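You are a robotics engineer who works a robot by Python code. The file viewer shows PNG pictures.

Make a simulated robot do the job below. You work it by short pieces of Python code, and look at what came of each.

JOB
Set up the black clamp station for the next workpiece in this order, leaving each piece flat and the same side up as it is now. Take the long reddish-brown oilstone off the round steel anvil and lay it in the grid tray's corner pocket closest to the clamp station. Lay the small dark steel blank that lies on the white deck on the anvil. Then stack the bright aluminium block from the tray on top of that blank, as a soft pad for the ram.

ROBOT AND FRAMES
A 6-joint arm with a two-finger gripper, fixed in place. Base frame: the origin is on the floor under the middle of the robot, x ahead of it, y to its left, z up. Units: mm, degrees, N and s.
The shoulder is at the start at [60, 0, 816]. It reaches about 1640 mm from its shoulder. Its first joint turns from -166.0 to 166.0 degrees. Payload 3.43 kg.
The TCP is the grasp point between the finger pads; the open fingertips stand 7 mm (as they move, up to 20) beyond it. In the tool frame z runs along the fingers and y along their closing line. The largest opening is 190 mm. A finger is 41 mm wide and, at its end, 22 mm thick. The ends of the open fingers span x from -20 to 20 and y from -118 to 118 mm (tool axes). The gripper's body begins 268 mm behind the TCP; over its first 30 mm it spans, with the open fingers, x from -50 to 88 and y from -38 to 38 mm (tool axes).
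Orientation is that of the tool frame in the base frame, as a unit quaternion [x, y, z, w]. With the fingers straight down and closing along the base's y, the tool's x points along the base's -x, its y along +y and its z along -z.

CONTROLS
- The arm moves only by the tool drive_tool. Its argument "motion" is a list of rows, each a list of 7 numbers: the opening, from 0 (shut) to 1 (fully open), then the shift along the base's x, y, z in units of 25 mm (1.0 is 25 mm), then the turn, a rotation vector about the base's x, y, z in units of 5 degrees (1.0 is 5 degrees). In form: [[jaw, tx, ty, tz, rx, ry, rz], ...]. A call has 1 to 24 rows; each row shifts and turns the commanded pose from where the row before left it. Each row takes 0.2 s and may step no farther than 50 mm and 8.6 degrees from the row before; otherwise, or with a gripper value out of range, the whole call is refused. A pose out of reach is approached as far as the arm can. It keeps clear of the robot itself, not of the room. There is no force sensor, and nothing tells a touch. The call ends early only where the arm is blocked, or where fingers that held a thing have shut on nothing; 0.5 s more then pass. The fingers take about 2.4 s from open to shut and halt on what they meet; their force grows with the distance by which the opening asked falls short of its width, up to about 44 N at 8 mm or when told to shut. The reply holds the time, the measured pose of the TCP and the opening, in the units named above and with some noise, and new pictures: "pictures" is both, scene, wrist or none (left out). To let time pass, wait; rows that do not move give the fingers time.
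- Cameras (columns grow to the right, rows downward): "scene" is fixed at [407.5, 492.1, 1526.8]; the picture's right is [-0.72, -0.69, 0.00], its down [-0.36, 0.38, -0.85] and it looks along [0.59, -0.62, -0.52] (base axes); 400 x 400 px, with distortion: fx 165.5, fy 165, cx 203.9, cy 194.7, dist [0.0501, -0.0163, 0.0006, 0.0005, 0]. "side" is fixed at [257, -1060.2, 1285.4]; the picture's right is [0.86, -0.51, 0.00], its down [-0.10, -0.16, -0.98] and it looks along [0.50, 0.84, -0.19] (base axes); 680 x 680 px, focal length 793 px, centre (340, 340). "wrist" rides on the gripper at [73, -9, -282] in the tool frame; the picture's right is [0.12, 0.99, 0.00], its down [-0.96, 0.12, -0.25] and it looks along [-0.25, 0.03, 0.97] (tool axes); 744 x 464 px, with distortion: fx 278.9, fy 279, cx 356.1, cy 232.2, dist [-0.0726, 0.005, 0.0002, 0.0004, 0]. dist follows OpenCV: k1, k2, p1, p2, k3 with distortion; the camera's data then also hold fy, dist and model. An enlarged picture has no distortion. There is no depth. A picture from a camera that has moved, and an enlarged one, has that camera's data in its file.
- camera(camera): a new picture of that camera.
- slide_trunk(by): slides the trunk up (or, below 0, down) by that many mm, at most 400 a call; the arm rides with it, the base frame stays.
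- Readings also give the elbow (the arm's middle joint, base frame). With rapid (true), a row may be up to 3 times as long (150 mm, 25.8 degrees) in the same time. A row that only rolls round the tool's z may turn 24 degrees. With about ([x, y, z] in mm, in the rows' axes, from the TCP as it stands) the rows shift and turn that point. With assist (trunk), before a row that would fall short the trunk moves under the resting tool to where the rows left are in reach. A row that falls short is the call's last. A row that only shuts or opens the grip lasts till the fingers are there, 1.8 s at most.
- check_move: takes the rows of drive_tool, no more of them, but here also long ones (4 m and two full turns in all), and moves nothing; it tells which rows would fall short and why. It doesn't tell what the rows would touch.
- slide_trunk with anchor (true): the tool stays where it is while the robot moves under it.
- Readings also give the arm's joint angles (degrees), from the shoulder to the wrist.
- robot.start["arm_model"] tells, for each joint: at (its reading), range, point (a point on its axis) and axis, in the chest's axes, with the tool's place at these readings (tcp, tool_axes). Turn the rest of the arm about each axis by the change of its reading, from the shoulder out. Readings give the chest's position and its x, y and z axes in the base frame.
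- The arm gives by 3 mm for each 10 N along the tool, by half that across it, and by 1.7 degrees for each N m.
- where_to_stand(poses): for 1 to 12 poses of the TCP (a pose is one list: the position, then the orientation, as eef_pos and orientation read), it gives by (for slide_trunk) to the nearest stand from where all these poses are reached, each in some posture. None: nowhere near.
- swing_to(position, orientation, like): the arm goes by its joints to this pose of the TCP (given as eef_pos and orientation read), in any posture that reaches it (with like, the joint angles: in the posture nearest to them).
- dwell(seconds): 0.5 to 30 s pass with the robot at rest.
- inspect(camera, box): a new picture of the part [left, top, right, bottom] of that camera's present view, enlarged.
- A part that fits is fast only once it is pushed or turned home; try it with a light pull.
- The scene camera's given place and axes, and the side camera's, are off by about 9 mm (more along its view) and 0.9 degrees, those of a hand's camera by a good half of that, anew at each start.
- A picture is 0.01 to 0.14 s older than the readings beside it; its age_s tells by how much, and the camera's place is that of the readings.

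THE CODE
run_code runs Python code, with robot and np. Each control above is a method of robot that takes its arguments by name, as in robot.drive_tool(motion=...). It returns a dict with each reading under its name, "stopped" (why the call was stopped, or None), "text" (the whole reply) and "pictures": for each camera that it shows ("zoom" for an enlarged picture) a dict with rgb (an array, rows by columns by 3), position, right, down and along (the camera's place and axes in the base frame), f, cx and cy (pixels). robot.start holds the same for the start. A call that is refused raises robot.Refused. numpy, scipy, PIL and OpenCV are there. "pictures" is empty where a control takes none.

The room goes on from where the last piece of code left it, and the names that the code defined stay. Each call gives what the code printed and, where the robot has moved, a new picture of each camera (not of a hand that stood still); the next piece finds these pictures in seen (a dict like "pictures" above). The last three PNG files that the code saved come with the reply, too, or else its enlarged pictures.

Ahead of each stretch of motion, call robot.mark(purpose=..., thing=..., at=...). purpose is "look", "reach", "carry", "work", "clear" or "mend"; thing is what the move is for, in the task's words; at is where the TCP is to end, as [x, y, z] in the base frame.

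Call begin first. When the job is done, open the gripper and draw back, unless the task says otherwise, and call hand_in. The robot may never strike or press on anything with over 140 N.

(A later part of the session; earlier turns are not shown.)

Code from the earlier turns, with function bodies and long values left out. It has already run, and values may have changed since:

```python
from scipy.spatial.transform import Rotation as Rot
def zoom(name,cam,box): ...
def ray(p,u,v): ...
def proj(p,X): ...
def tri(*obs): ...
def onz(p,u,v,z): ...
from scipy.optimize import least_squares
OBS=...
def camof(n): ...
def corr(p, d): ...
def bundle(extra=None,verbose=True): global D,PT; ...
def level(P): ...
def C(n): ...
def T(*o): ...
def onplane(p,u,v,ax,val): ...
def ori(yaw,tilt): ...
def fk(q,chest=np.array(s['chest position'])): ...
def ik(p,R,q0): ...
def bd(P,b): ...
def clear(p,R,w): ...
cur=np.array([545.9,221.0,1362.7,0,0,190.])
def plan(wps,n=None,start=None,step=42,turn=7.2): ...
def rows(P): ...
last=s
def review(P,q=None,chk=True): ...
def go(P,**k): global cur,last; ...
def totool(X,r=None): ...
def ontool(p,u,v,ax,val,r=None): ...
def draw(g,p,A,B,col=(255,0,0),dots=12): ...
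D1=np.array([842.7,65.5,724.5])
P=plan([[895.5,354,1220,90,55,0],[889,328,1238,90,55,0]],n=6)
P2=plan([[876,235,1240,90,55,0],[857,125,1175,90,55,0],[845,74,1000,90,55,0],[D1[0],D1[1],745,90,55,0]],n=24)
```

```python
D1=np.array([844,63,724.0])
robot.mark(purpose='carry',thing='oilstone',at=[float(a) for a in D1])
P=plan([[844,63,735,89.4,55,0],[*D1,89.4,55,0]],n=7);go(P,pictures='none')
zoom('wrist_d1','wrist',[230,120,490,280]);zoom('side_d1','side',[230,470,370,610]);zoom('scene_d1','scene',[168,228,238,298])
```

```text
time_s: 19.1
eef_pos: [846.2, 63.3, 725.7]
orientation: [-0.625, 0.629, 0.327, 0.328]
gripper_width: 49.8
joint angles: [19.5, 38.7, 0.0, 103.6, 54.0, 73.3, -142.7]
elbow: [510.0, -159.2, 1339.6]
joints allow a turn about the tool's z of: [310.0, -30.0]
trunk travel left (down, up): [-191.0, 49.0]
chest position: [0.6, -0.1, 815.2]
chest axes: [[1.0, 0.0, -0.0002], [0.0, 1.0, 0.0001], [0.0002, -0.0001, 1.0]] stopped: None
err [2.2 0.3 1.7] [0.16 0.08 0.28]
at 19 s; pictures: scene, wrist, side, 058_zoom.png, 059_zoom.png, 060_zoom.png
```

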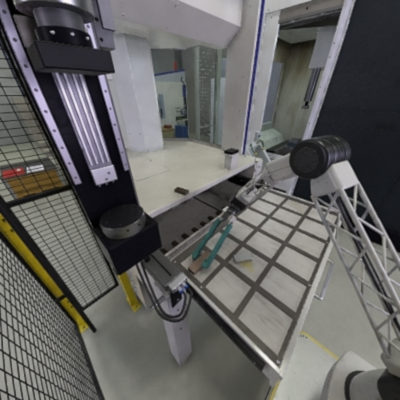

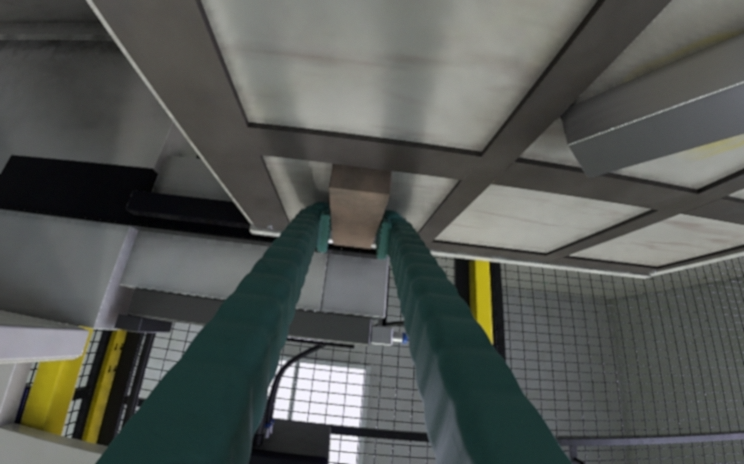

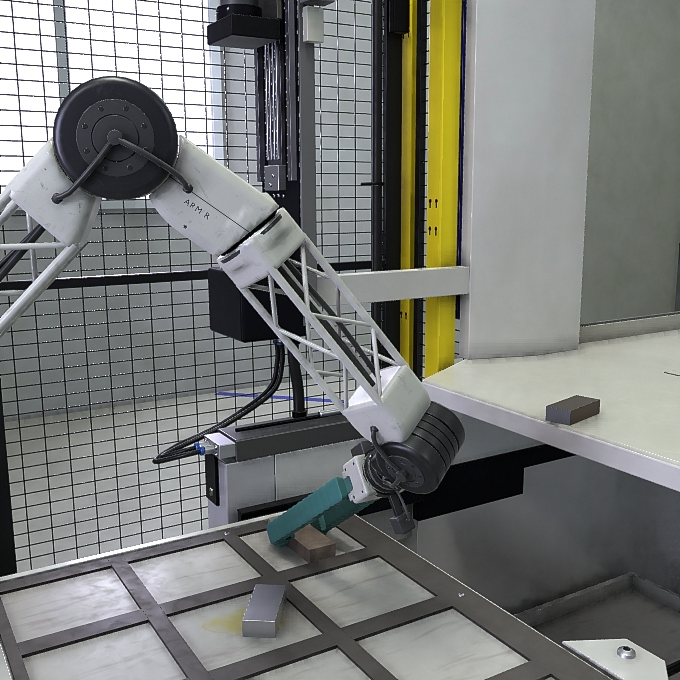

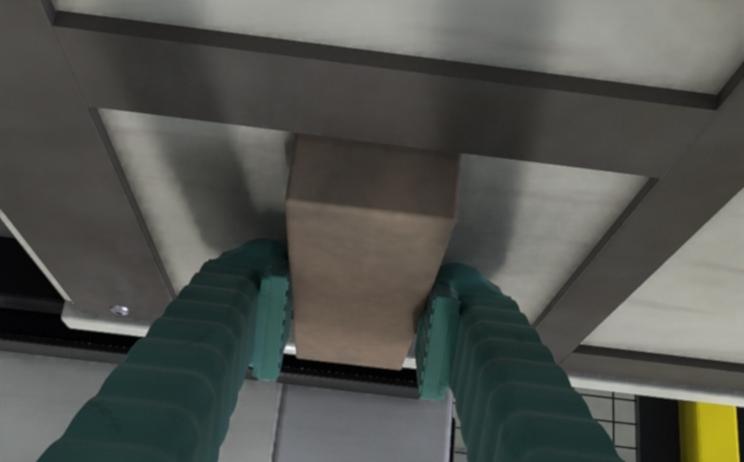

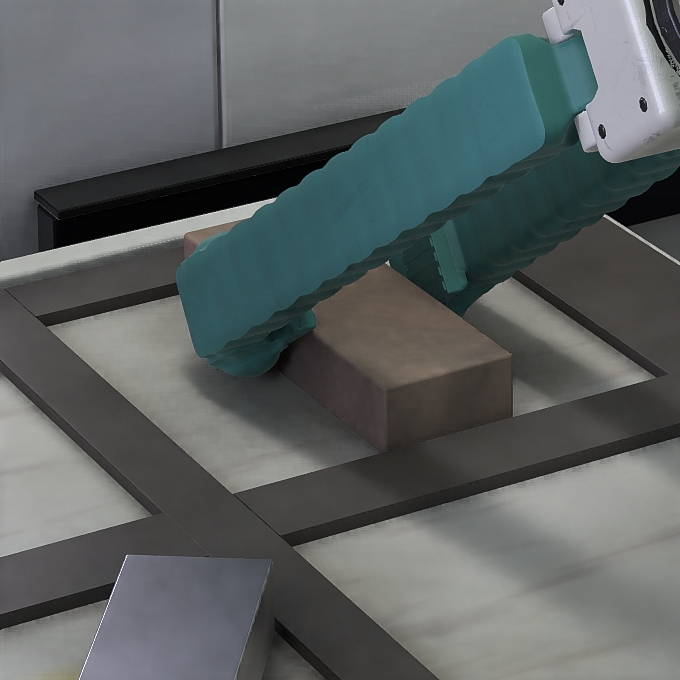

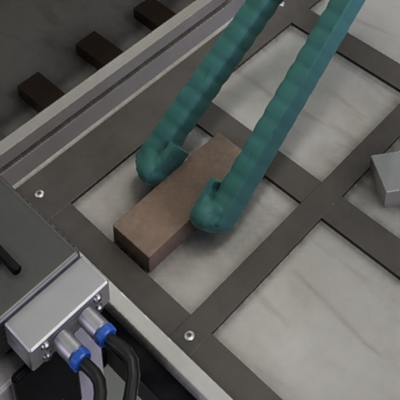

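```python
print(T(('side_d1',387,390),('wrist_d1',456,220)),T(('side_d1',512,354),('wrist_d1',286,200),('scene_d1',220,134)),T(('side_d1',184,235),('wrist_d1',402,370),('scene_d1',149,257)))
Bc=np.mean([PT[k] for k in('Ba','Bb','Bc','Bd')],0);d=PT['Bc']+PT['Bd']-PT['Ba']-PT['Bb'];yB=np.degrees(np.arctan2(d[1],d[0]));print(Bc,yB)
G2=np.array([Bc[0]+6*np.cos(np.radians(yB)),Bc[1]+6*np.sin(np.radians(yB)),937.8]);ax2=ori(yB,30).apply([0,0,1])
st=cur.copy();st[5]=74
P3=plan([[852,50,785,86,53,74],[985,-50,965,54,40,74],[1150,-150,1030,24,32,74],[*(G2-65*ax2),yB,30,74]],n=24,start=st)
review(P3)
```

```text
(array([818.9, -18.1, 719.5]), [0.1, 0.1]) (array([867.9, -15. , 718.3]), [0.9, 0.1, 0.9]) (array([817.9, 133.9, 718.9]), [0.6, 0.5, 0.9])
[1249.66058519 -159.50724435  934.30398057] 14.021022823982324
[844.  62. 729.  89.  55.  74.] ('tray', 0) [  20.   38.    0.  104.   54.   73. -142.]
[845.  60. 742.  89.  54.  74.] ('tray', 9) [  20.   37.    0.  104.   54.   73. -141.]
[848.  56. 763.  88.  54.  74.] ('tray', 30) [  20.   36.    0.  103.   54.   73. -139.]
[853.  49. 789.  86.  53.  74.] ('tray', 56) [  20.   33.    0.  103.   53.   73. -136.]
[861.  40. 814.  83.  52.  74.] ('tray', 81) [  20.   31.    0.  102.   53.   73. -133.]
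[872.  30. 839.  80.  50.  74.] ('tray', 106) [  21.   30.    0.  102.   53.   71. -129.]
[887.  19. 864.  76.  48.  74.] ('sbase', 126) [  21.   28.    0.  100.   52.   70. -124.]
[903.   6. 887.  72.  47.  74.] ('sbase', 142) [  21.   26.    0.   99.   51.   68. -119.]
[922.  -7. 909.  68.  45.  74.] ('sbase', 160) [  20.   25.    0.   97.   50.   67. -113.]
[941. -20. 929.  64.  43.  74.] ('deck', 177) [  20.   24.    0.   95.   49.   65. -107.]
[961. -34. 947.  59.  42.  74.] ('deck', 161) [  20.   24.    0.   93.   47.   63. -101.]
[980. -47. 962.  55.  40.  74.] ('deck', 147) [ 19.  23.   0.  91.  45.  62. -95.]
[1000.  -61.  975.   51.   39.   74.] ('deck', 135) [ 19.  23.   0.  89.  43.  60. -89.]
[1022.  -76.  988.   47.   38.   74.] ('deck', 124) [ 18.  24.   0.  86.  40.  59. -83.]
[1045.  -93. 1000.   42.   36.   74.] ('deck', 117) [ 18.  25.   0.  82.  37.  59. -76.]
[1069. -109. 1011.   38.   35.   74.] ('deck', 110) [ 17.  26.   0.  79.  34.  58. -69.]
[1094. -124. 1021.   33.   34.   74.] ('deck', 104) [ 17.  27.   0.  75.  30.  58. -62.]
[1119. -138. 1027.   29.   33.   74.] ('deck', 99) [ 16.  29.   0.  71.  27.  59. -55.]
[1144. -148. 1030.   25.   32.   74.] ('deck', 95) [ 15.  31.   0.  67.  24.  59. -48.]
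[1169. -155. 1027.   21.   31.   74.] ('deck', 90) [ 14.  33.   0.  63.  21.  60. -42.]
[1193. -161. 1015.   18.   31.   74.] ('deck', 78) [ 14.  35.   0.  60.  18.  59. -37.]
[1211. -164. 1003.   16.   30.   74.] ('deck', 67) [ 13.  37.   0.  58.  16.  59. -34.]
[1221. -166.  996.   14.   30.   74.] ('deck', 60) [ 13.  38.   0.  57.  15.  59. -32.]
[1224. -166.  994.   14.   30.   74.] ('deck', 58) [ 13.  38.   0.  56.  15.  59. -31.]
24 rows; max step 31.320066705623283 4.693146324499816
every row is in reach
at 19 s; pictures: scene, wrist, side
```

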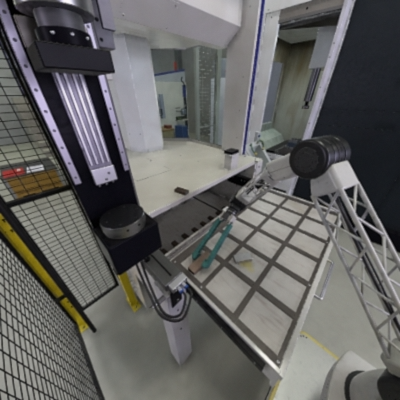

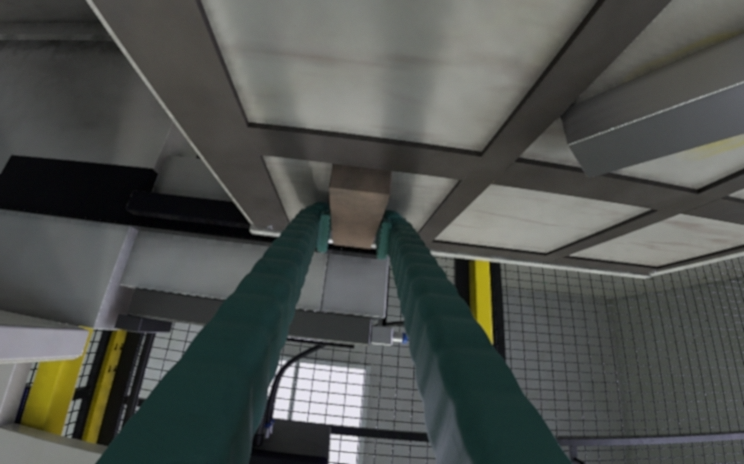

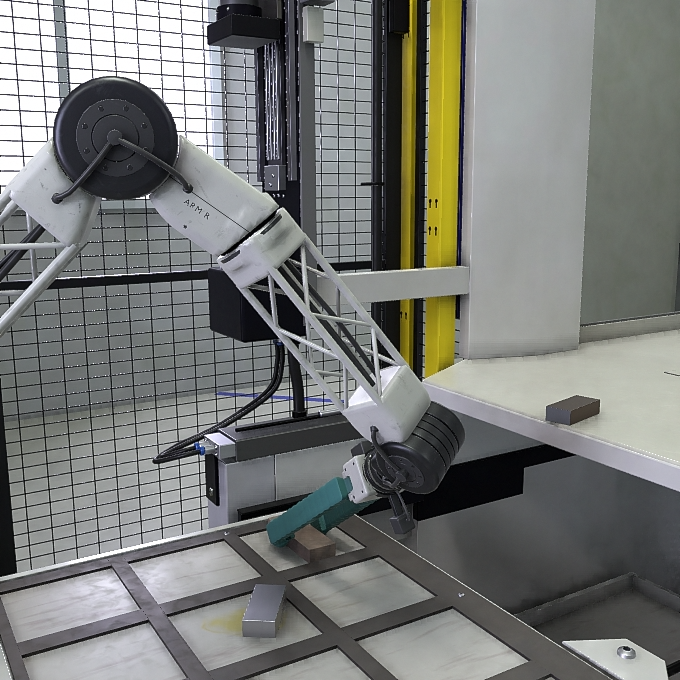

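```python
def grip(w):
    b=cur.copy();b[5]=w;go(np.array([cur,b]),pictures='none')
robot.mark(purpose='clear',thing='oilstone',at=[float(a) for a in cur[:3]])
grip(74)
assert last['gripper_width']>68
robot.mark(purpose='reach',thing='steel blank',at=[float(a) for a in G2])
P3=plan([[850,50,785,87,53,74],[985,-50,965,54,40,74],[1150,-150,1025,24,32,74],[*(G2-60*ax2),yB,30,74]],n=24)
go(P3,pictures='none')
zoom('wrist_b','wrist',[280,140,440,270]);zoom('side_b','side',[495,320,625,450]);zoom('scene_p','scene',[168,228,238,298])
```

```text
time_s: 20.1
eef_pos: [846.4, 63.2, 725.5]
orientation: [-0.625, 0.629, 0.327, 0.328]
gripper_width: 73.8
joint angles: [19.5, 38.7, 0.0, 103.5, 54.0, 73.3, -142.7]
elbow: [510.0, -159.2, 1339.6]
joints allow a turn about the tool's z of: [310.0, -30.0]
trunk travel left (down, up): [-191.0, 49.0]
chest position: [0.5, -0.1, 815.2]
chest axes: [[1.0, 0.0, -0.0001], [0.0, 1.0, 0.0001], [0.0001, -0.0001, 1.0]] stopped: None
err [2.4 0.2 1.5] [0.16 0.08 0.28]
time_s: 25.4
eef_pos: [1227.1, -165.5, 990.1]
orientation: [-0.119, 0.958, 0.032, 0.257]
gripper_width: 73.8
joint angles: [12.7, 38.2, 0.0, 56.4, 15.3, 59.1, -31.7]
elbow: [523.7, -104.6, 1343.7]
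joints allow a turn about the tool's z of: [200.0, -140.0]
trunk travel left (down, up): [-191.0, 49.0]
chest position: [0.5, -0.1, 815.2]
chest axes: [[1.0, 0.0, -0.0001], [0.0, 1.0, 0.0], [0.0001, 0.0, 1.0]] stopped: None
err [ 0.7 -0.2  0.3] [ 0.02 -0.03  0.14]
at 25 s; pictures: scene, wrist, side, 066_zoom.png, 067_zoom.png, 068_zoom.png
```

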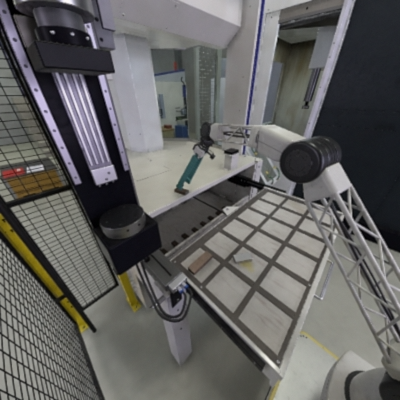

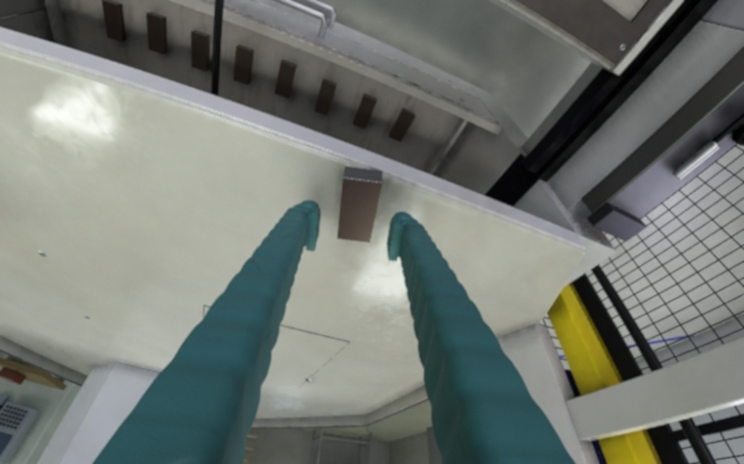

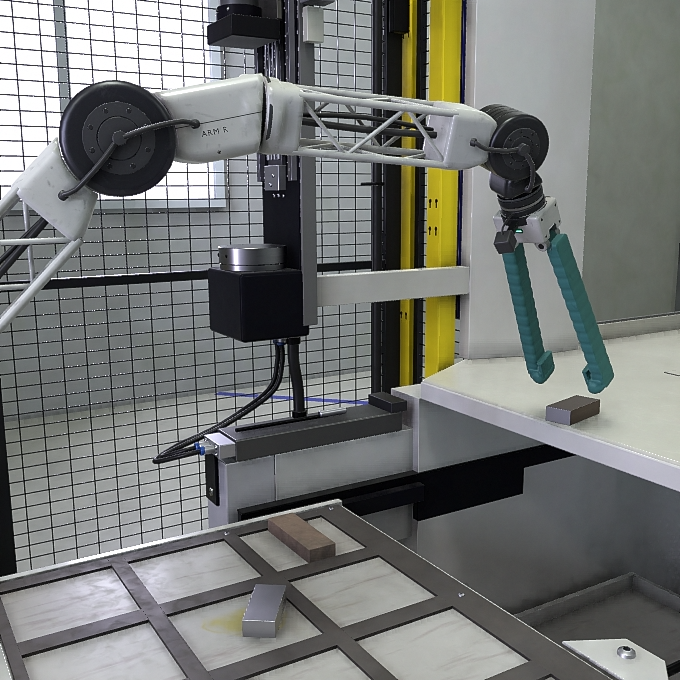

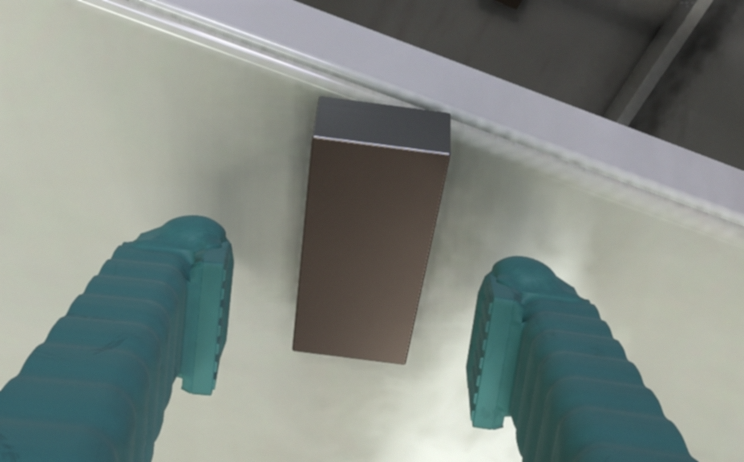

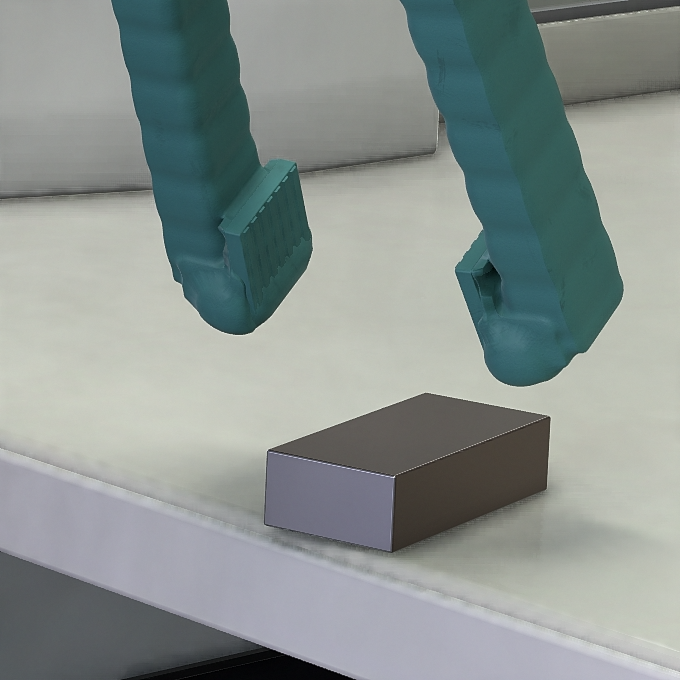

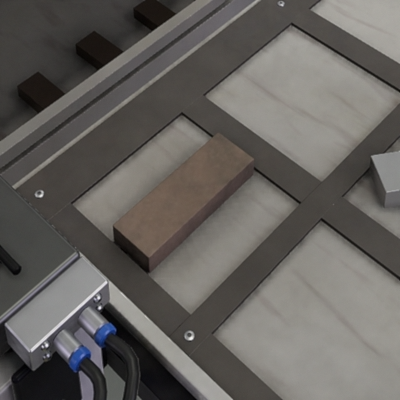

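```python
for k,uv in {'Ba':(450,154),'Bb':(313,137),'Bc':(292,350),'Bd':(406,364),'Bab':(451,114),'Bbb':(319,97)}.items(): OBS[k].append(('wrist_b',*uv))
bundle(level,False)
for k in ('Ba','Bb','Bc','Bd','Bab','Bbb','O1b','O3b','an1','an2','Aa','Ac','Aab'): print(k,PT[k].round(1),[np.round(np.linalg.norm(proj(C(n),PT[k])[0]-[u,v]),1).item() for n,u,v in OBS[k]])
print(D)
Rm=Rot.from_quat(last['orientation']);tp=np.array(last['eef_pos'])
for u,v,y in [(238,334,46),(520,386,-46)]: t=ontool(C('side_b'),u,v,1,y);print(t,(Rm.apply(t)).round(1))
for a in (T(('side_b',240,237),('wrist_b',493,298)),T(('side_b',456,271),('wrist_b',224,264))): print(a,totool(a[0]))
Bc=np.mean([PT[k] for k in('Ba','Bb','Bc','Bd')],0);d=PT['Bc']+PT['Bd']-PT['Ba']-PT['Bb'];yB=np.degrees(np.arctan2(d[1],d[0]));print(Bc,yB,totool(Bc))
```

```text
Ba [1194.3 -143.5  929.7] [0.6, 0.5, 0.7]
Bb [1205.2 -186.2  930. ] [0.9, 1.1, 0.2]
Bc [1301.6 -162.   929.7] [0.2, 0.9, 0.4]
Bd [1290.7 -118.6  929.7] [0.5, 0.8, 0.6]
Bab [1194.4 -143.1  905.7] [0.6, 0.9, 1.0]
Bbb [1205.3 -186.3  905.7] [0.5, 0.4, 0.6]
O1b [ 872.8  284.3 1179.8] [0.8, 1.1, 0.4, 0.8]
O3b [ 872.1  433.4 1180.3] [0.7, 0.4, 0.8]
an1 [ 836.1  338.6 1163.5] [0.4, 0.5, 0.7]
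an2 [ 834.7  374.6 1163.6] [0.9, 0.1, 1.6]
Aa [ 639.5 -150.4  715.1] [0.2, 0.8]
Ac [733.  -95.  715.2] [0.1, 0.4]
Aab [ 638.9 -151.2  690.9] [0.3, 1.3]
{'side': array([ 3.27902171,  4.26014332, -1.493025  ,  0.46784623, -0.48904577,  0.40108906]), 'scene': array([ 5.12127475,  4.44935428,  6.6703937 ,  0.25396764, -0.19121118,  0.21474263]), 'wrist': array([ 5.22060352, -0.30514547,  3.23359281, -0.43185568,  0.1432914 , -0.50888109])}
[29.7 46.  13.4] [-29.7  40.  -26.5]
[ 22.8 -46.   20.2] [  1.9 -47.  -28.9]
(array([1189.6, -132.7,  997.6]), [0.1, 0.1]) [ 20.8  41.  -20.7]
(array([1207.9, -204. ,  997.9]), [0.3, 0.3]) [ 20.4 -32.6 -20.8]
[1247.94353155 -152.59064913  929.77841024] 14.28786390832378 [10.   7.4 63.9]
at 25 s; pictures: none, as the robot has not moved
```

```python
G2=np.array([1251.8,-155.8,936.5])
robot.mark(purpose='reach',thing='steel blank',at=[float(a) for a in G2])
go(plan([[*G2,14.2,30,62]],n=8),pictures='none')
if np.abs(np.array(last['eef_pos'])-cur[:3]).max()<2.5: grip(0)
gB=last
zoom('wrist_g2','wrist',[280,140,440,270]);zoom('side_g2','side',[515,345,630,460]);zoom('scene_g2','scene',[148,157,215,224])
```

```text
time_s: 27.4
eef_pos: [1252.2, -155.2, 936.2]
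orientation: [-0.121, 0.959, 0.033, 0.256]
gripper_width: 61.9
joint angles: [11.8, 40.9, 0.0, 56.9, 15.3, 55.9, -31.7]
elbow: [548.4, -101.9, 1322.4]
joints allow a turn about the tool's z of: [200.0, -140.0]
trunk travel left (down, up): [-191.0, 49.0]
chest position: [0.5, -0.1, 815.2]
chest axes: [[1.0, 0.0, -0.0002], [0.0, 1.0, 0.0], [0.0002, 0.0, 1.0]] stopped: None
err [ 0.4  0.6 -0.3] [0.05 0.11 0.2 ]
time_s: 28.6
eef_pos: [1251.7, -155.5, 936.1]
orientation: [-0.12, 0.959, 0.032, 0.254]
gripper_width: 44.9
joint angles: [11.8, 40.9, 0.0, 56.8, 15.3, 56.1, -31.7]
elbow: [549.6, -100.6, 1321.2]
joints allow a turn about the tool's z of: [200.0, -140.0]
trunk travel left (down, up): [-191.0, 49.0]
chest position: [0.4, -0.1, 815.2]
chest axes: [[1.0, 0.0, -0.0001], [0.0, 1.0, 0.0], [0.0001, 0.0, 1.0]] stopped: None
err [-0.1  0.3 -0.4] [-0.06  0.32  0.07]
at 29 s; pictures: scene, wrist, side, 072_zoom.png, 073_zoom.png, 074_zoom.png
```

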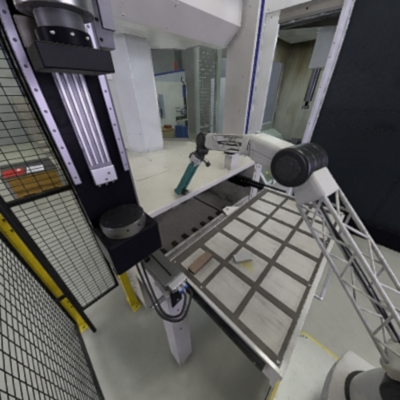

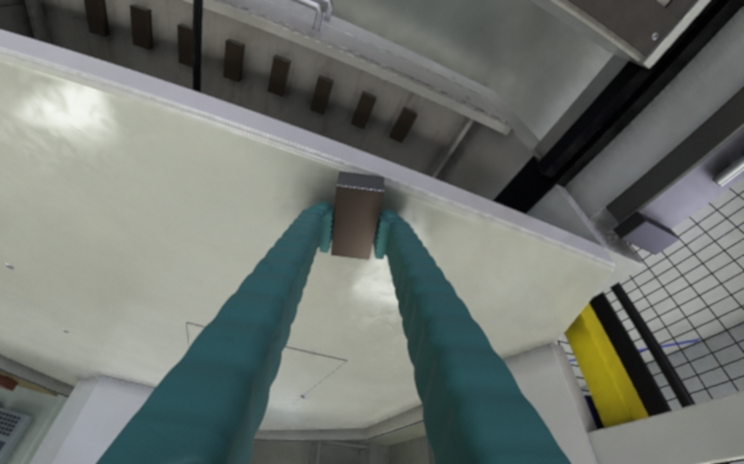

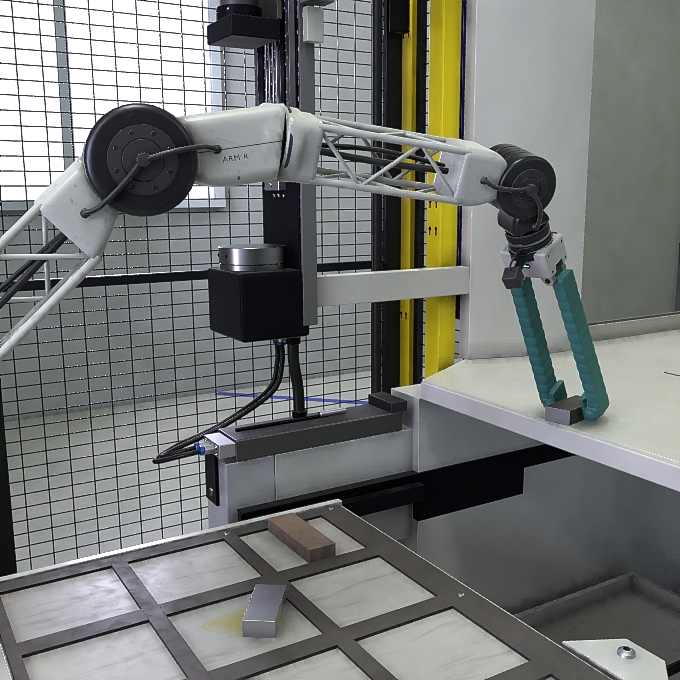

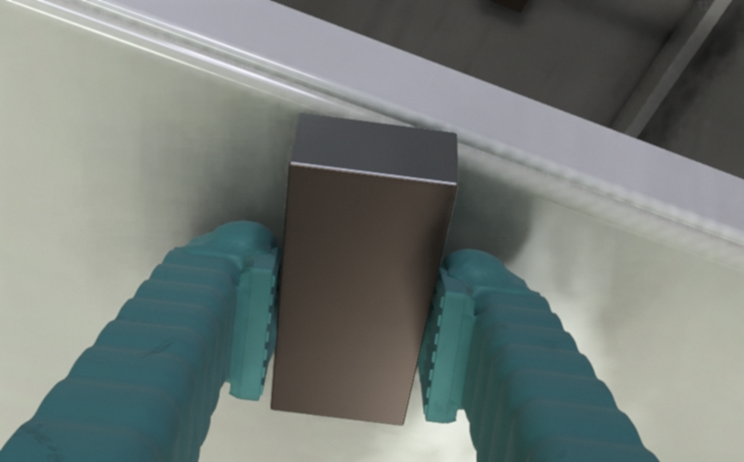

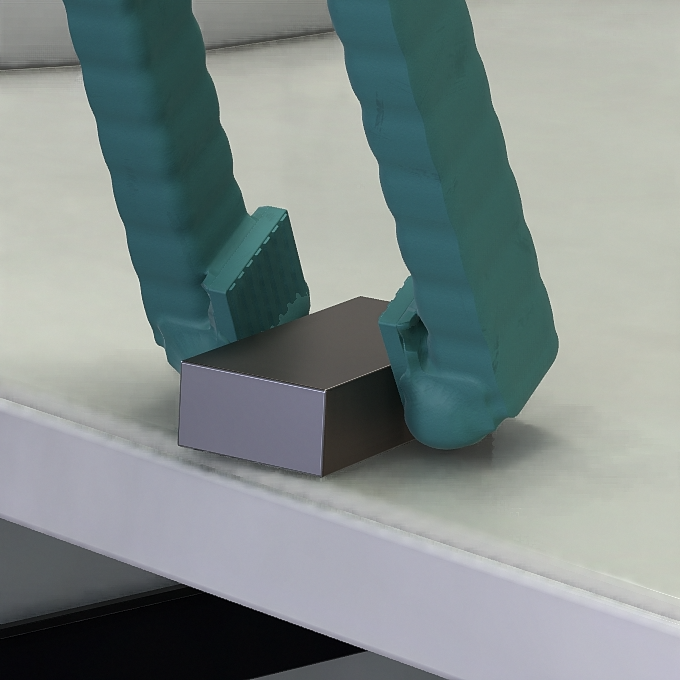

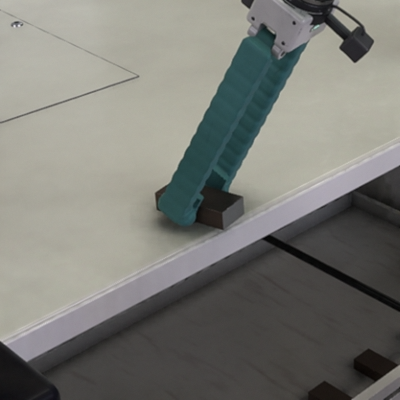

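```python
D2=np.array([905,352.5,1211.])
robot.mark(purpose='carry',thing='steel blank',at=[float(a) for a in D2])
go(plan([[1246,-154,966,14.2,30,0]],n=5),pictures='none')
zoom('wrist_l2','wrist',[280,140,440,270]);zoom('side_l2','side',[515,345,630,460])
P4=plan([[1130,-90,1085,11,30,0],[920,110,1225,4,30,0],[880,260,1255,0,30,0],[898,352.5,1234,0,30,0]],n=24)
review(P4)
```

```text
time_s: 30.6
eef_pos: [1247.1, -154.1, 966.3]
orientation: [-0.12, 0.959, 0.032, 0.255]
gripper_width: 44.9
joint angles: [11.7, 40.1, 0.0, 55.1, 14.9, 58.4, -30.8]
elbow: [540.2, -100.9, 1322.9]
joints allow a turn about the tool's z of: [200.0, -140.0]
trunk travel left (down, up): [-191.0, 49.0]
chest position: [0.7, -0.1, 815.2]
chest axes: [[1.0, 0.0, -0.0004], [0.0, 1.0, 0.0001], [0.0004, -0.0001, 1.0]] stopped: None
err [ 1.1 -0.1  0.3] [-0.04  0.21  0.07]
[1242. -152.  971.   14.   30.    0.] ('deck', 34) [ 12.  39.   0.  56.  15.  58. -31.]
[1231. -148.  983.   14.   30.    0.] ('deck', 46) [ 11.  38.   0.  57.  15.  58. -30.]
[1214. -140. 1002.   13.   30.    0.] ('deck', 66) [ 11.  36.   0.  59.  14.  58. -29.]
[1190. -127. 1028.   13.   30.    0.] ('deck', 92) [ 11.  33.   0.  61.  13.  58. -28.]
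[1166. -113. 1053.   12.   30.    0.] ('deck', 118) [ 10.  31.   0.  63.  13.  59. -26.]
[1142.  -98. 1075.   11.   30.    0.] ('deck', 145) [  9.  28.   0.  65.  12.  59. -24.]
[1117.  -81. 1095.   11.   30.    0.] ('deck', 173) [  8.  25.   0.  67.  11.  59. -22.]
[1091.  -63. 1115.   10.   30.    0.] ('deck', 202) [  7.  23.   0.  70.  10.  59. -20.]
[1064.  -44. 1134.    9.   30.    0.] ('deck', 232) [  5.  20.   0.  72.   8.  59. -17.]
[1036.  -22. 1152.    8.   30.    0.] ('sidebox', 223) [  4.  18.   0.  74.   7.  59. -14.]
[1009.    0. 1169.    8.   30.    0.] ('sidebox', 202) [  2.  15.   0.  75.   6.  60. -11.]
[ 983.   24. 1185.    7.   30.    0.] ('sidebox', 186) [-0. 13.  0. 77.  4. 60. -8.]
[ 959.   50. 1199.    6.   30.    0.] ('sidebox', 170) [-2. 11.  0. 78.  2. 61. -4.]
[ 939.   76. 1212.    5.   30.    0.] ('sidebox', 155) [-5. 10.  0. 78.  0. 62. -0.]
[ 923.  104. 1223.    4.   30.    0.] ('column', 138) [-8.  9.  0. 78. -2. 63.  4.]
[ 910.  134. 1233.    3.   30.    0.] ('column', 111) [-11.   8.   0.  78.  -4.  64.   8.]
[ 897.  168. 1242.    2.   30.    0.] ('column', 83) [-14.   8.   0.  77.  -7.  66.  14.]
[ 887.  205. 1250.    1.   30.    0.] ('column', 61) [-18.   8.   0.  76.  -9.  67.  19.]
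[ 881.  242. 1254.    0.   30.    0.] ('column', 54) [-22.   9.   0.  75. -11.  69.  23.]
[ 881.  278. 1254.    0.   30.    0.] ('ram', 51) [-24.  10.   0.  73. -13.  70.  26.]
[ 886.  311. 1248.    0.   30.    0.] ('ram', 48) [-27.  12.   0.  72. -14.  70.  28.]
[ 892.  335. 1241.    0.   30.    0.] ('column', 43) [-28.  13.   0.  71. -15.  70.  30.]
[ 897.  349. 1236.    0.   30.    0.] ('column', 39) [-29.  14.   0.  70. -15.  70.  31.]
[ 898.  353. 1234.    0.   30.    0.] ('column', 37) [-29.  14.   0.  70. -15.  70.  31.]
24 rows; max step 39.431325839973056 1.224304868998381
every row is in reach
at 31 s; pictures: scene, wrist, side, 077_zoom.png, 078_zoom.png
```

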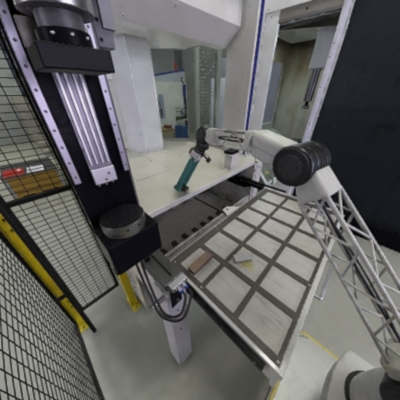

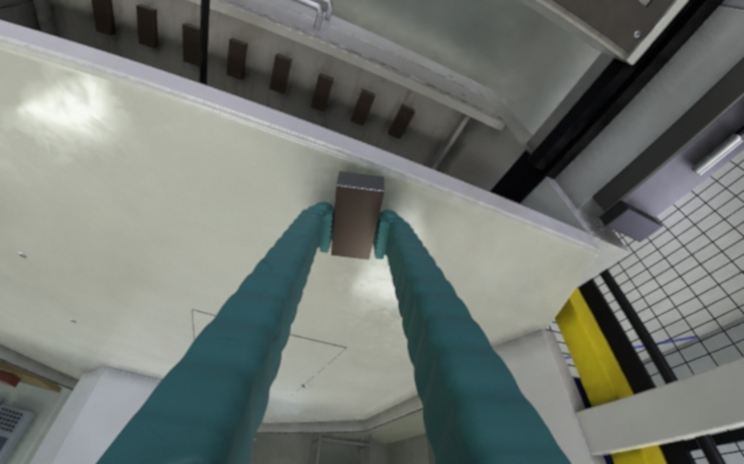

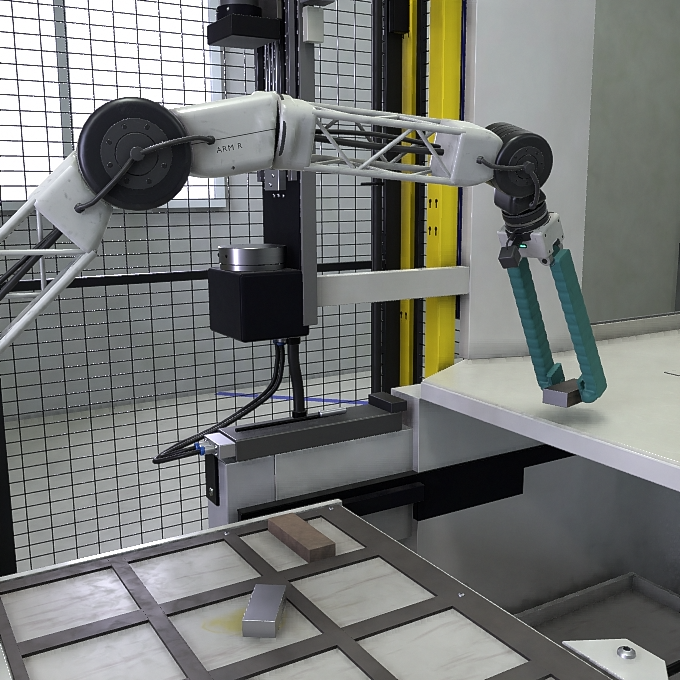

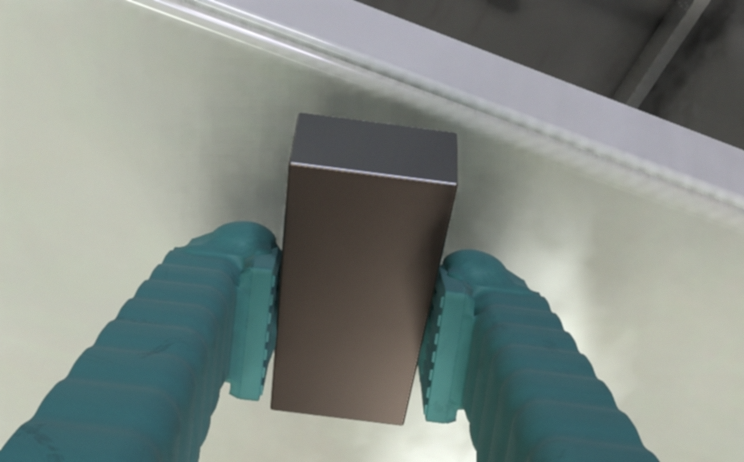

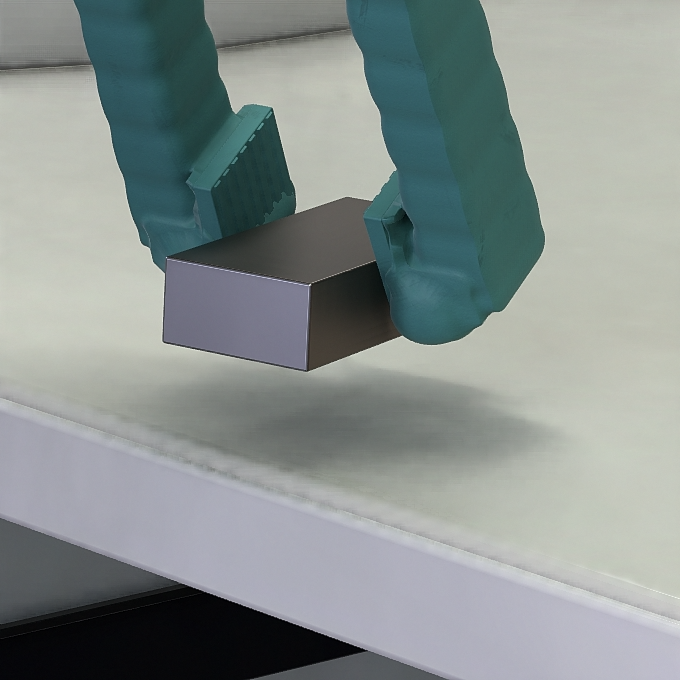

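```python
P4=plan([[1130,-90,1085,11,30,0],[925,110,1222,4,30,0],[884,260,1248,0,30,0],[898,352.5,1231,0,30,0]],n=24)
go(P4,pictures='none')
zoom('wrist_h2','wrist',[270,130,450,290]);zoom('side_h2','side',[195,180,310,295]);zoom('scene_h2','scene',[88,175,158,245])
```

```text
time_s: 35.8
eef_pos: [898.5, 354.6, 1231.0]
orientation: [-0.001, 0.965, 0.0, 0.26]
gripper_width: 44.9
joint angles: [-29.3, 14.0, 0.0, 70.3, -15.3, 69.6, 31.3]
elbow: [249.3, 107.0, 1490.1]
joints allow a turn about the tool's z of: [140.0, -200.0]
trunk travel left (down, up): [-191.0, 49.0]
chest position: [0.6, 0.1, 815.2]
chest axes: [[1.0, 0.0, -0.0003], [0.0, 1.0, -0.0003], [0.0003, 0.0003, 1.0]] stopped: None
err [0.5 2.1 0. ] [-0.03 -0.16  0.11]
at 36 s; pictures: scene, wrist, side, 082_zoom.png, 083_zoom.png, 084_zoom.png
```

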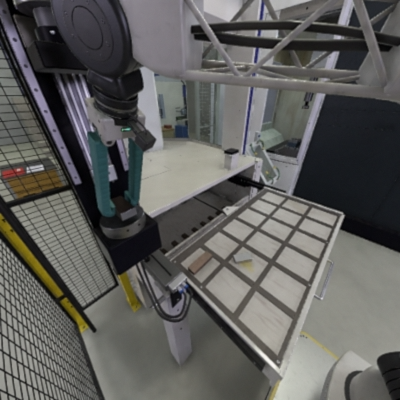

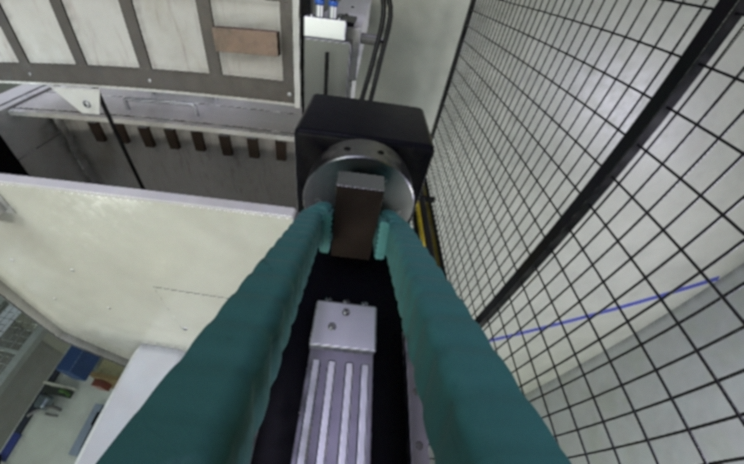

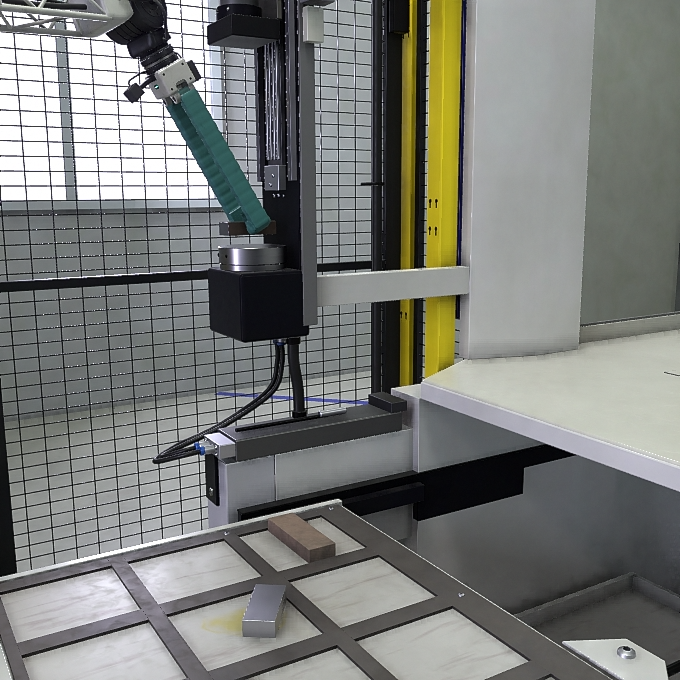

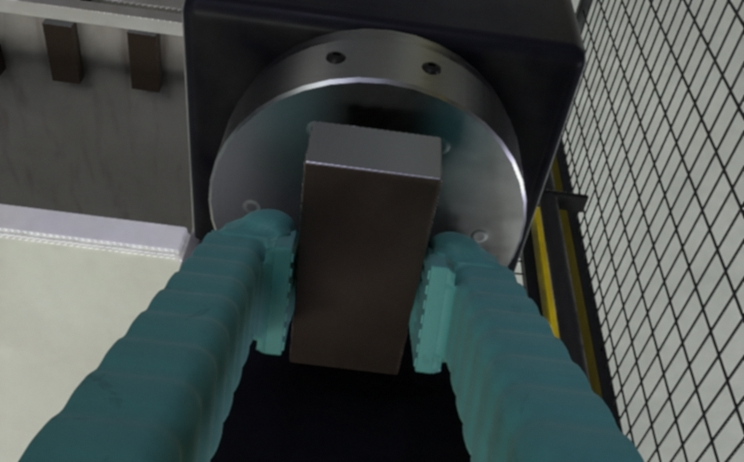

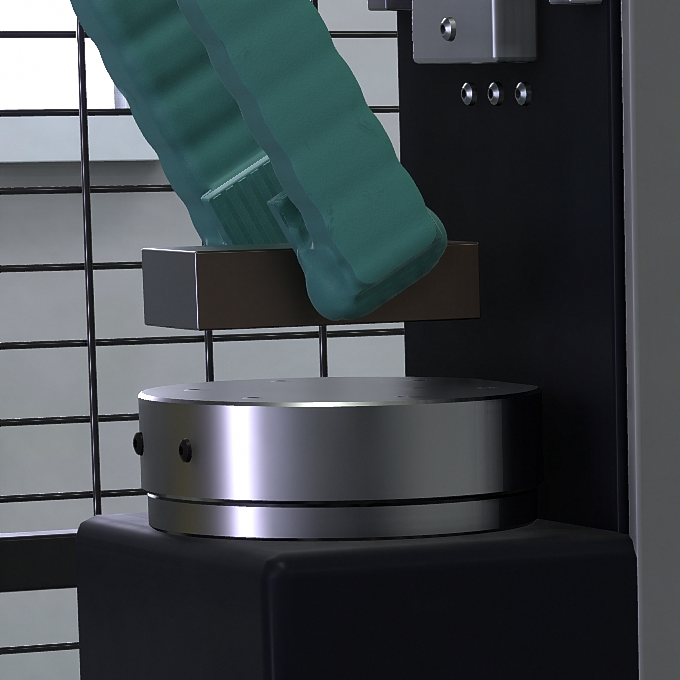

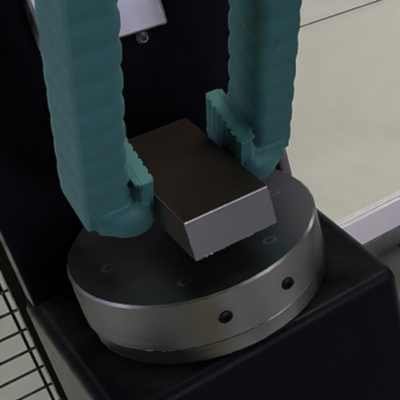

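```python
h={k:T(('side_h2',*a),('scene_h2',*b)) for k,a,b in [('a',(142,249),(186,223)),('b',(195,252),(267,186)),('c',(478,242),(185,118)),('ab',(145,324),(196,261)),('bb',(198,330),(276,222))]};print(h)
print('cb',onplane(C('side_h2'),480,317,1,h['c'][0][1]))
zA=np.mean([T(('side_anvil',323,418),('scene_anvil',278,176))[0][2],T(('side_anvil',189,399),('scene_anvil',110,256))[0][2]]);print('zA',zA, T(('side_h2',192,389.5),('scene_h2',184,282)),T(('side_h2',251,396),('scene_h2',269,240)))
def circ(r):
    r=np.array(r);o=least_squares(lambda c:np.hypot(r[:,0]-c[0],r[:,1]-c[1])-c[2],[900,350,60]);return o.x.round(1),o.fun.round(1)
print(circ([onz(C('scene_h2'),u,v,zA-.5) for u,v in [(67,265),(75,287),(100,301),(140,307),(190,302),(240,285),(280,260),(305,233),(314,208),(302,185)]]))
print([onz(C('scene_h2'),u,v,zA) for u,v in [(106,268),(184,282),(269,240),(272,191)]])
print('wrist',circ([onz(C('wrist_h2'),u,v,zA-.5) for u,v in [(210,205),(222,150),(260,108),(310,86),(360,80),(420,90),(470,114),(510,158),(525,205),(519,250)]]))
print([onz(C('wrist_h2'),u,v,zA) for u,v in [(481,237),(445,148),(313,128),(251,206)]])
w=[onz(C('wrist_h2'),u,v,h['a'][0][2]) for u,v in [(440,179),(305,162),(289,362),(398,375)]];print(w,np.mean(w,0))
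print('centre',(h['a'][0]+h['c'][0])/2)
```

```text
{'a': (array([ 839.4,  377.5, 1226. ]), [0.1, 0.1]), 'b': (array([ 839.7,  334.3, 1226.1]), [0.0, 0.0]), 'c': (array([ 939.5,  335. , 1226.7]), [0.0, 0.0]), 'ab': (array([ 839.9,  378.5, 1201.7]), [0.1, 0.1]), 'bb': (array([ 840.1,  334.5, 1201.8]), [0.3, 0.3])}
cb [ 939.6  335.  1202.3]
zA 1180.15 (array([ 857.4,  383. , 1179.6]), [0.2, 0.2]) (array([ 857.5,  334.7, 1180. ]), [0.1, 0.1])
(array([898.7, 359.2,  65. ]), array([-0. ,  0.4, -0.2, -0.4,  0.2,  0.2, -0.3, -0.1,  0.7, -0.5]))
[array([ 899.4,  407.5, 1180.2]), array([ 857.1,  383. , 1180.2]), array([ 857.5,  334.7, 1180.2]), array([ 900.6,  310.8, 1180.2])]
wrist (array([904. , 360.6,  65.2]), array([-0.4,  0. ,  0.4,  0.3,  0.1, -0.2, -0. , -0.4, -0.3,  0.6]))
[array([ 903.5,  409. , 1180.2]), array([ 862.6,  386. , 1180.2]), array([ 861.6,  335.6, 1180.2]), array([ 902.9,  312.9, 1180.2])]
[array([ 844.1,  380.3, 1226. ]), array([ 844.5,  336.7, 1226. ]), array([ 944. ,  336.6, 1226. ]), array([ 943.7,  381.5, 1226. ])] [ 894.075  358.775 1226.   ]
centre [ 889.45  356.25 1226.35]
at 36 s; pictures: none, as the robot has not moved
```

```python
D2=np.array([907.3,355.5,1208.4])
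robot.mark(purpose='carry',thing='steel blank',at=[float(a) for a in D2])
go(plan([[906.5,355.3,1217,0,29.8,0],[*D2,0,29.8,0]],n=7),pictures='none')
zoom('wrist_d2','wrist',[270,130,450,290]);zoom('side_d2','side',[195,180,310,295]);zoom('scene_d2','scene',[88,175,158,245])
```

```text
time_s: 37.6
eef_pos: [907.7, 356.4, 1209.1]
orientation: [0.001, 0.966, 0.001, 0.257]
gripper_width: 44.9
joint angles: [-28.9, 14.6, 0.0, 71.7, -14.8, 67.7, 31.4]
elbow: [255.9, 107.3, 1489.5]
joints allow a turn about the tool's z of: [140.0, -200.0]
trunk travel left (down, up): [-191.0, 49.0]
chest position: [0.6, 0.2, 815.2]
chest axes: [[1.0, 0.0, -0.0003], [0.0, 1.0, -0.0003], [0.0003, 0.0003, 1.0]] stopped: None
err [0.4 0.9 0.7] [ 0.14  0.   -0.08]
at 38 s; pictures: scene, wrist, side, 087_zoom.png, 088_zoom.png, 089_zoom.png
```

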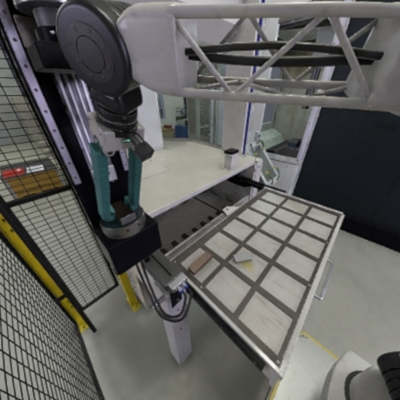

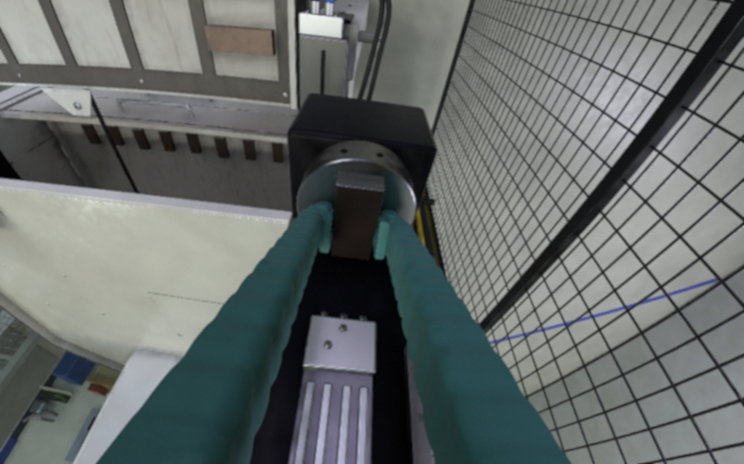

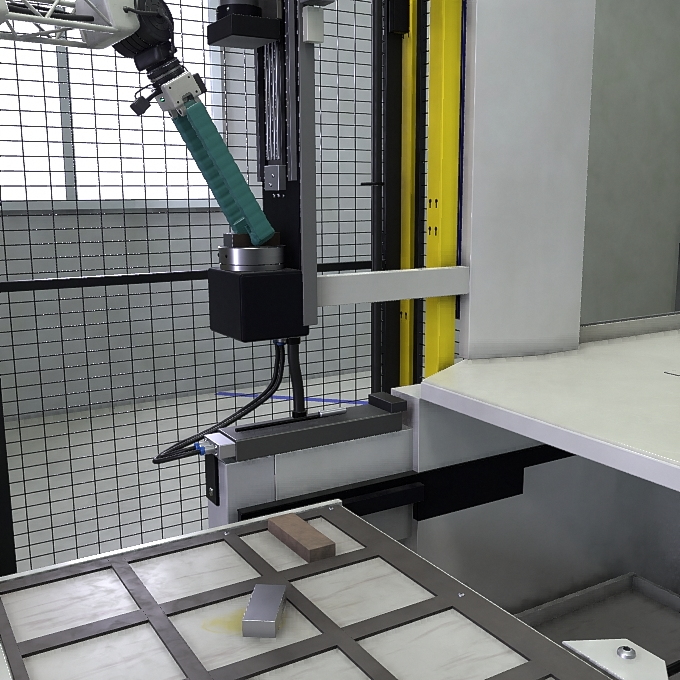

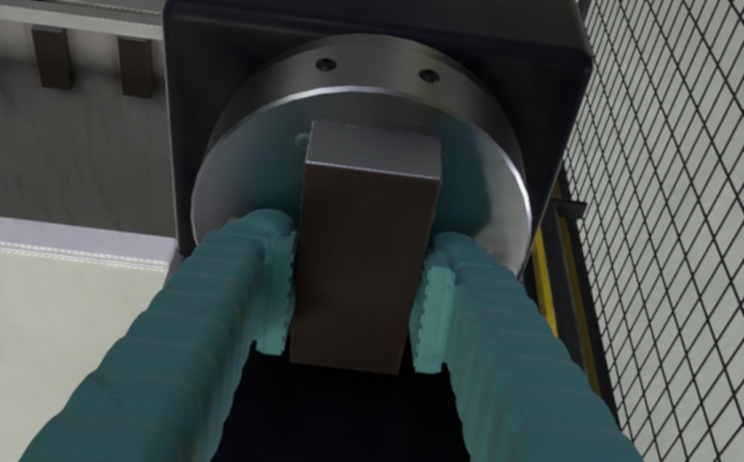

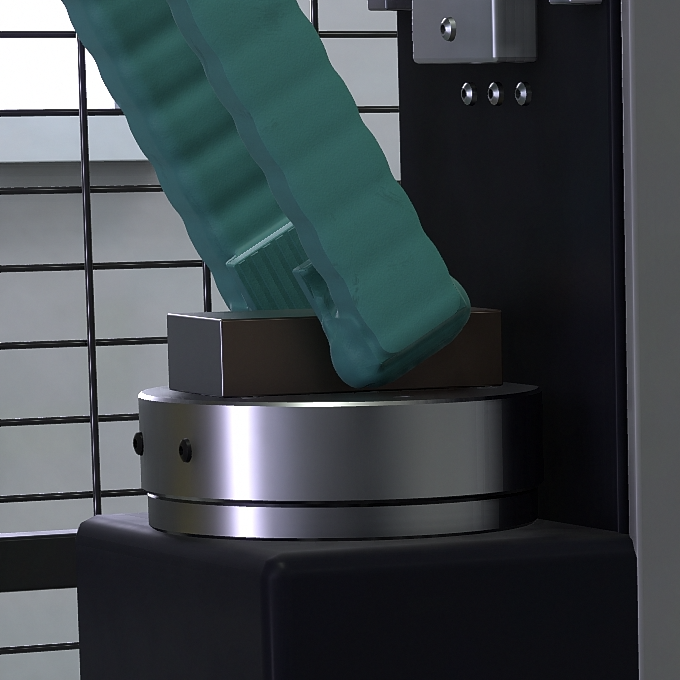

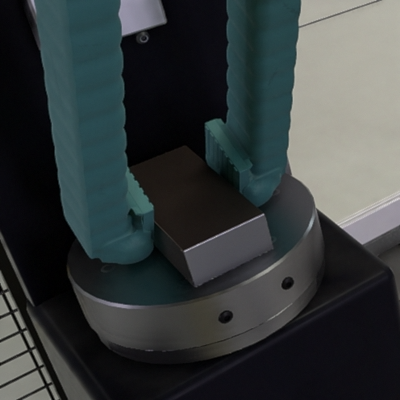

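```python
print(T(('side_d2',223,396),('scene_d2',273,249)),T(('side_d2',169,390),('scene_d2',195,287)))
Ac=np.mean([PT[k] for k in('Aa','Ab','Ac','Ad')],0);d=PT['Ac']+PT['Ad']-PT['Aa']-PT['Ab'];yA=np.degrees(np.arctan2(d[1],d[0]));print(Ac,yA)
G3=np.array([691,-122,722.5]);ax3=ori(yA,30).apply([0,0,1])
st=cur.copy();st[5]=72
W5=[[872,354,1250,0,30,72],[785,290,1235,6,30,72],[715,90,1050,28,30,72],[675,-110,860,49,30,72],[*(G3-60*ax3),yA,30,72]]
review(plan(W5,n=24,start=st))
```

```text
(array([ 848.7,  336.9, 1180.1]), [0.1, 0.1]) (array([ 848.5,  380.8, 1180.1]), [0.3, 0.3])
[ 686.4109842  -122.55375785  715.13236287] 54.65195708595761
[ 903.  355. 1216.    0.   30.   72.] ('column', 32) [-29.  14.   0.  71. -15.  69.  32.]
[ 892.  355. 1234.    0.   30.   72.] ('column', 43) [-30.  14.   0.  70. -15.  70.  31.]
[ 873.  354. 1250.    0.   30.   72.] ('ram', 59) [-30.  12.   0.  70. -15.  72.  32.]
[ 839.  340. 1248.    1.   30.   72.] ('abase', 83) [-30.   9.   0.  75. -15.  70.  31.]
[ 804.  312. 1241.    4.   30.   72.] ('abase', 86) [-29.   5.   0.  81. -13.  67.  27.]
[ 781.  284. 1233.    7.   30.   72.] ('abase', 95) [-27.   2.   0.  86. -11.  65.  22.]
[ 767.  257. 1218.    9.   30.   72.] ('abase', 91) [-24.  -1.   0.  90.  -8.  62.  17.]
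[ 755.  230. 1195.   12.   30.   72.] ('abase', 85) [-21.  -3.   0.  95.  -5.  58.  10.]
[ 745.  201. 1167.   16.   30.   72.] ('abase', 86) [-17.  -5.   0. 100.  -1.  55.   1.]
[ 736.  172. 1136.   19.   30.   72.] ('abase', 100) [-12.  -6.   0. 104.   4.  52.  -8.]
[ 728.  142. 1104.   22.   30.   72.] ('abase', 122) [ -8.  -6.   0. 108.  10.  49. -19.]
[ 721.  113. 1073.   25.   30.   72.] ('abase', 147) [ -3.  -6.   0. 112.  15.  47. -30.]
[ 714.   84. 1045.   29.   30.   72.] ('abase', 174) [  2.  -6.   0. 115.  20.  47. -41.]
[ 706.   54. 1019.   32.   30.   72.] ('sbase', 183) [  7.  -6.   0. 117.  25.  47. -52.]
[699.  23. 993.  35.  30.  72.] ('sbase', 182) [ 12.  -4.   0. 119.  29.  47. -63.]
[691.  -9. 967.  38.  30.  72.] ('sbase', 183) [ 16.  -3.   0. 121.  33.  48. -73.]
[685. -40. 941.  41.  30.  72.] ('sbase', 192) [ 21.  -1.   0. 122.  35.  49. -83.]
[680. -68. 913.  44.  30.  72.] ('tray', 181) [ 24.   1.   0. 123.  37.  50. -91.]
[676. -93. 884.  47.  30.  72.] ('tray', 152) [ 27.   4.   0. 123.  39.  51. -99.]
[ 675. -114.  853.   50.   30.   72.] ('tray', 120) [  30.    7.    0.  124.   40.   50. -105.]
[ 674. -130.  819.   52.   30.   72.] ('tray', 87) [  31.   10.    0.  125.   41.   49. -111.]
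[ 674. -140.  794.   54.   30.   72.] ('tray', 62) [  32.   12.    0.  125.   42.   49. -115.]
[ 674. -145.  779.   54.   30.   72.] ('tray', 46) [  32.   13.    0.  125.   42.   48. -118.]
[ 674. -146.  774.   55.   30.   72.] ('tray', 42) [  33.   14.    0.  125.   42.   48. -118.]
24 rows; max step 45.954415801040646 3.322688061934993
every row is in reach
at 38 s; pictures: scene, wrist, side
```

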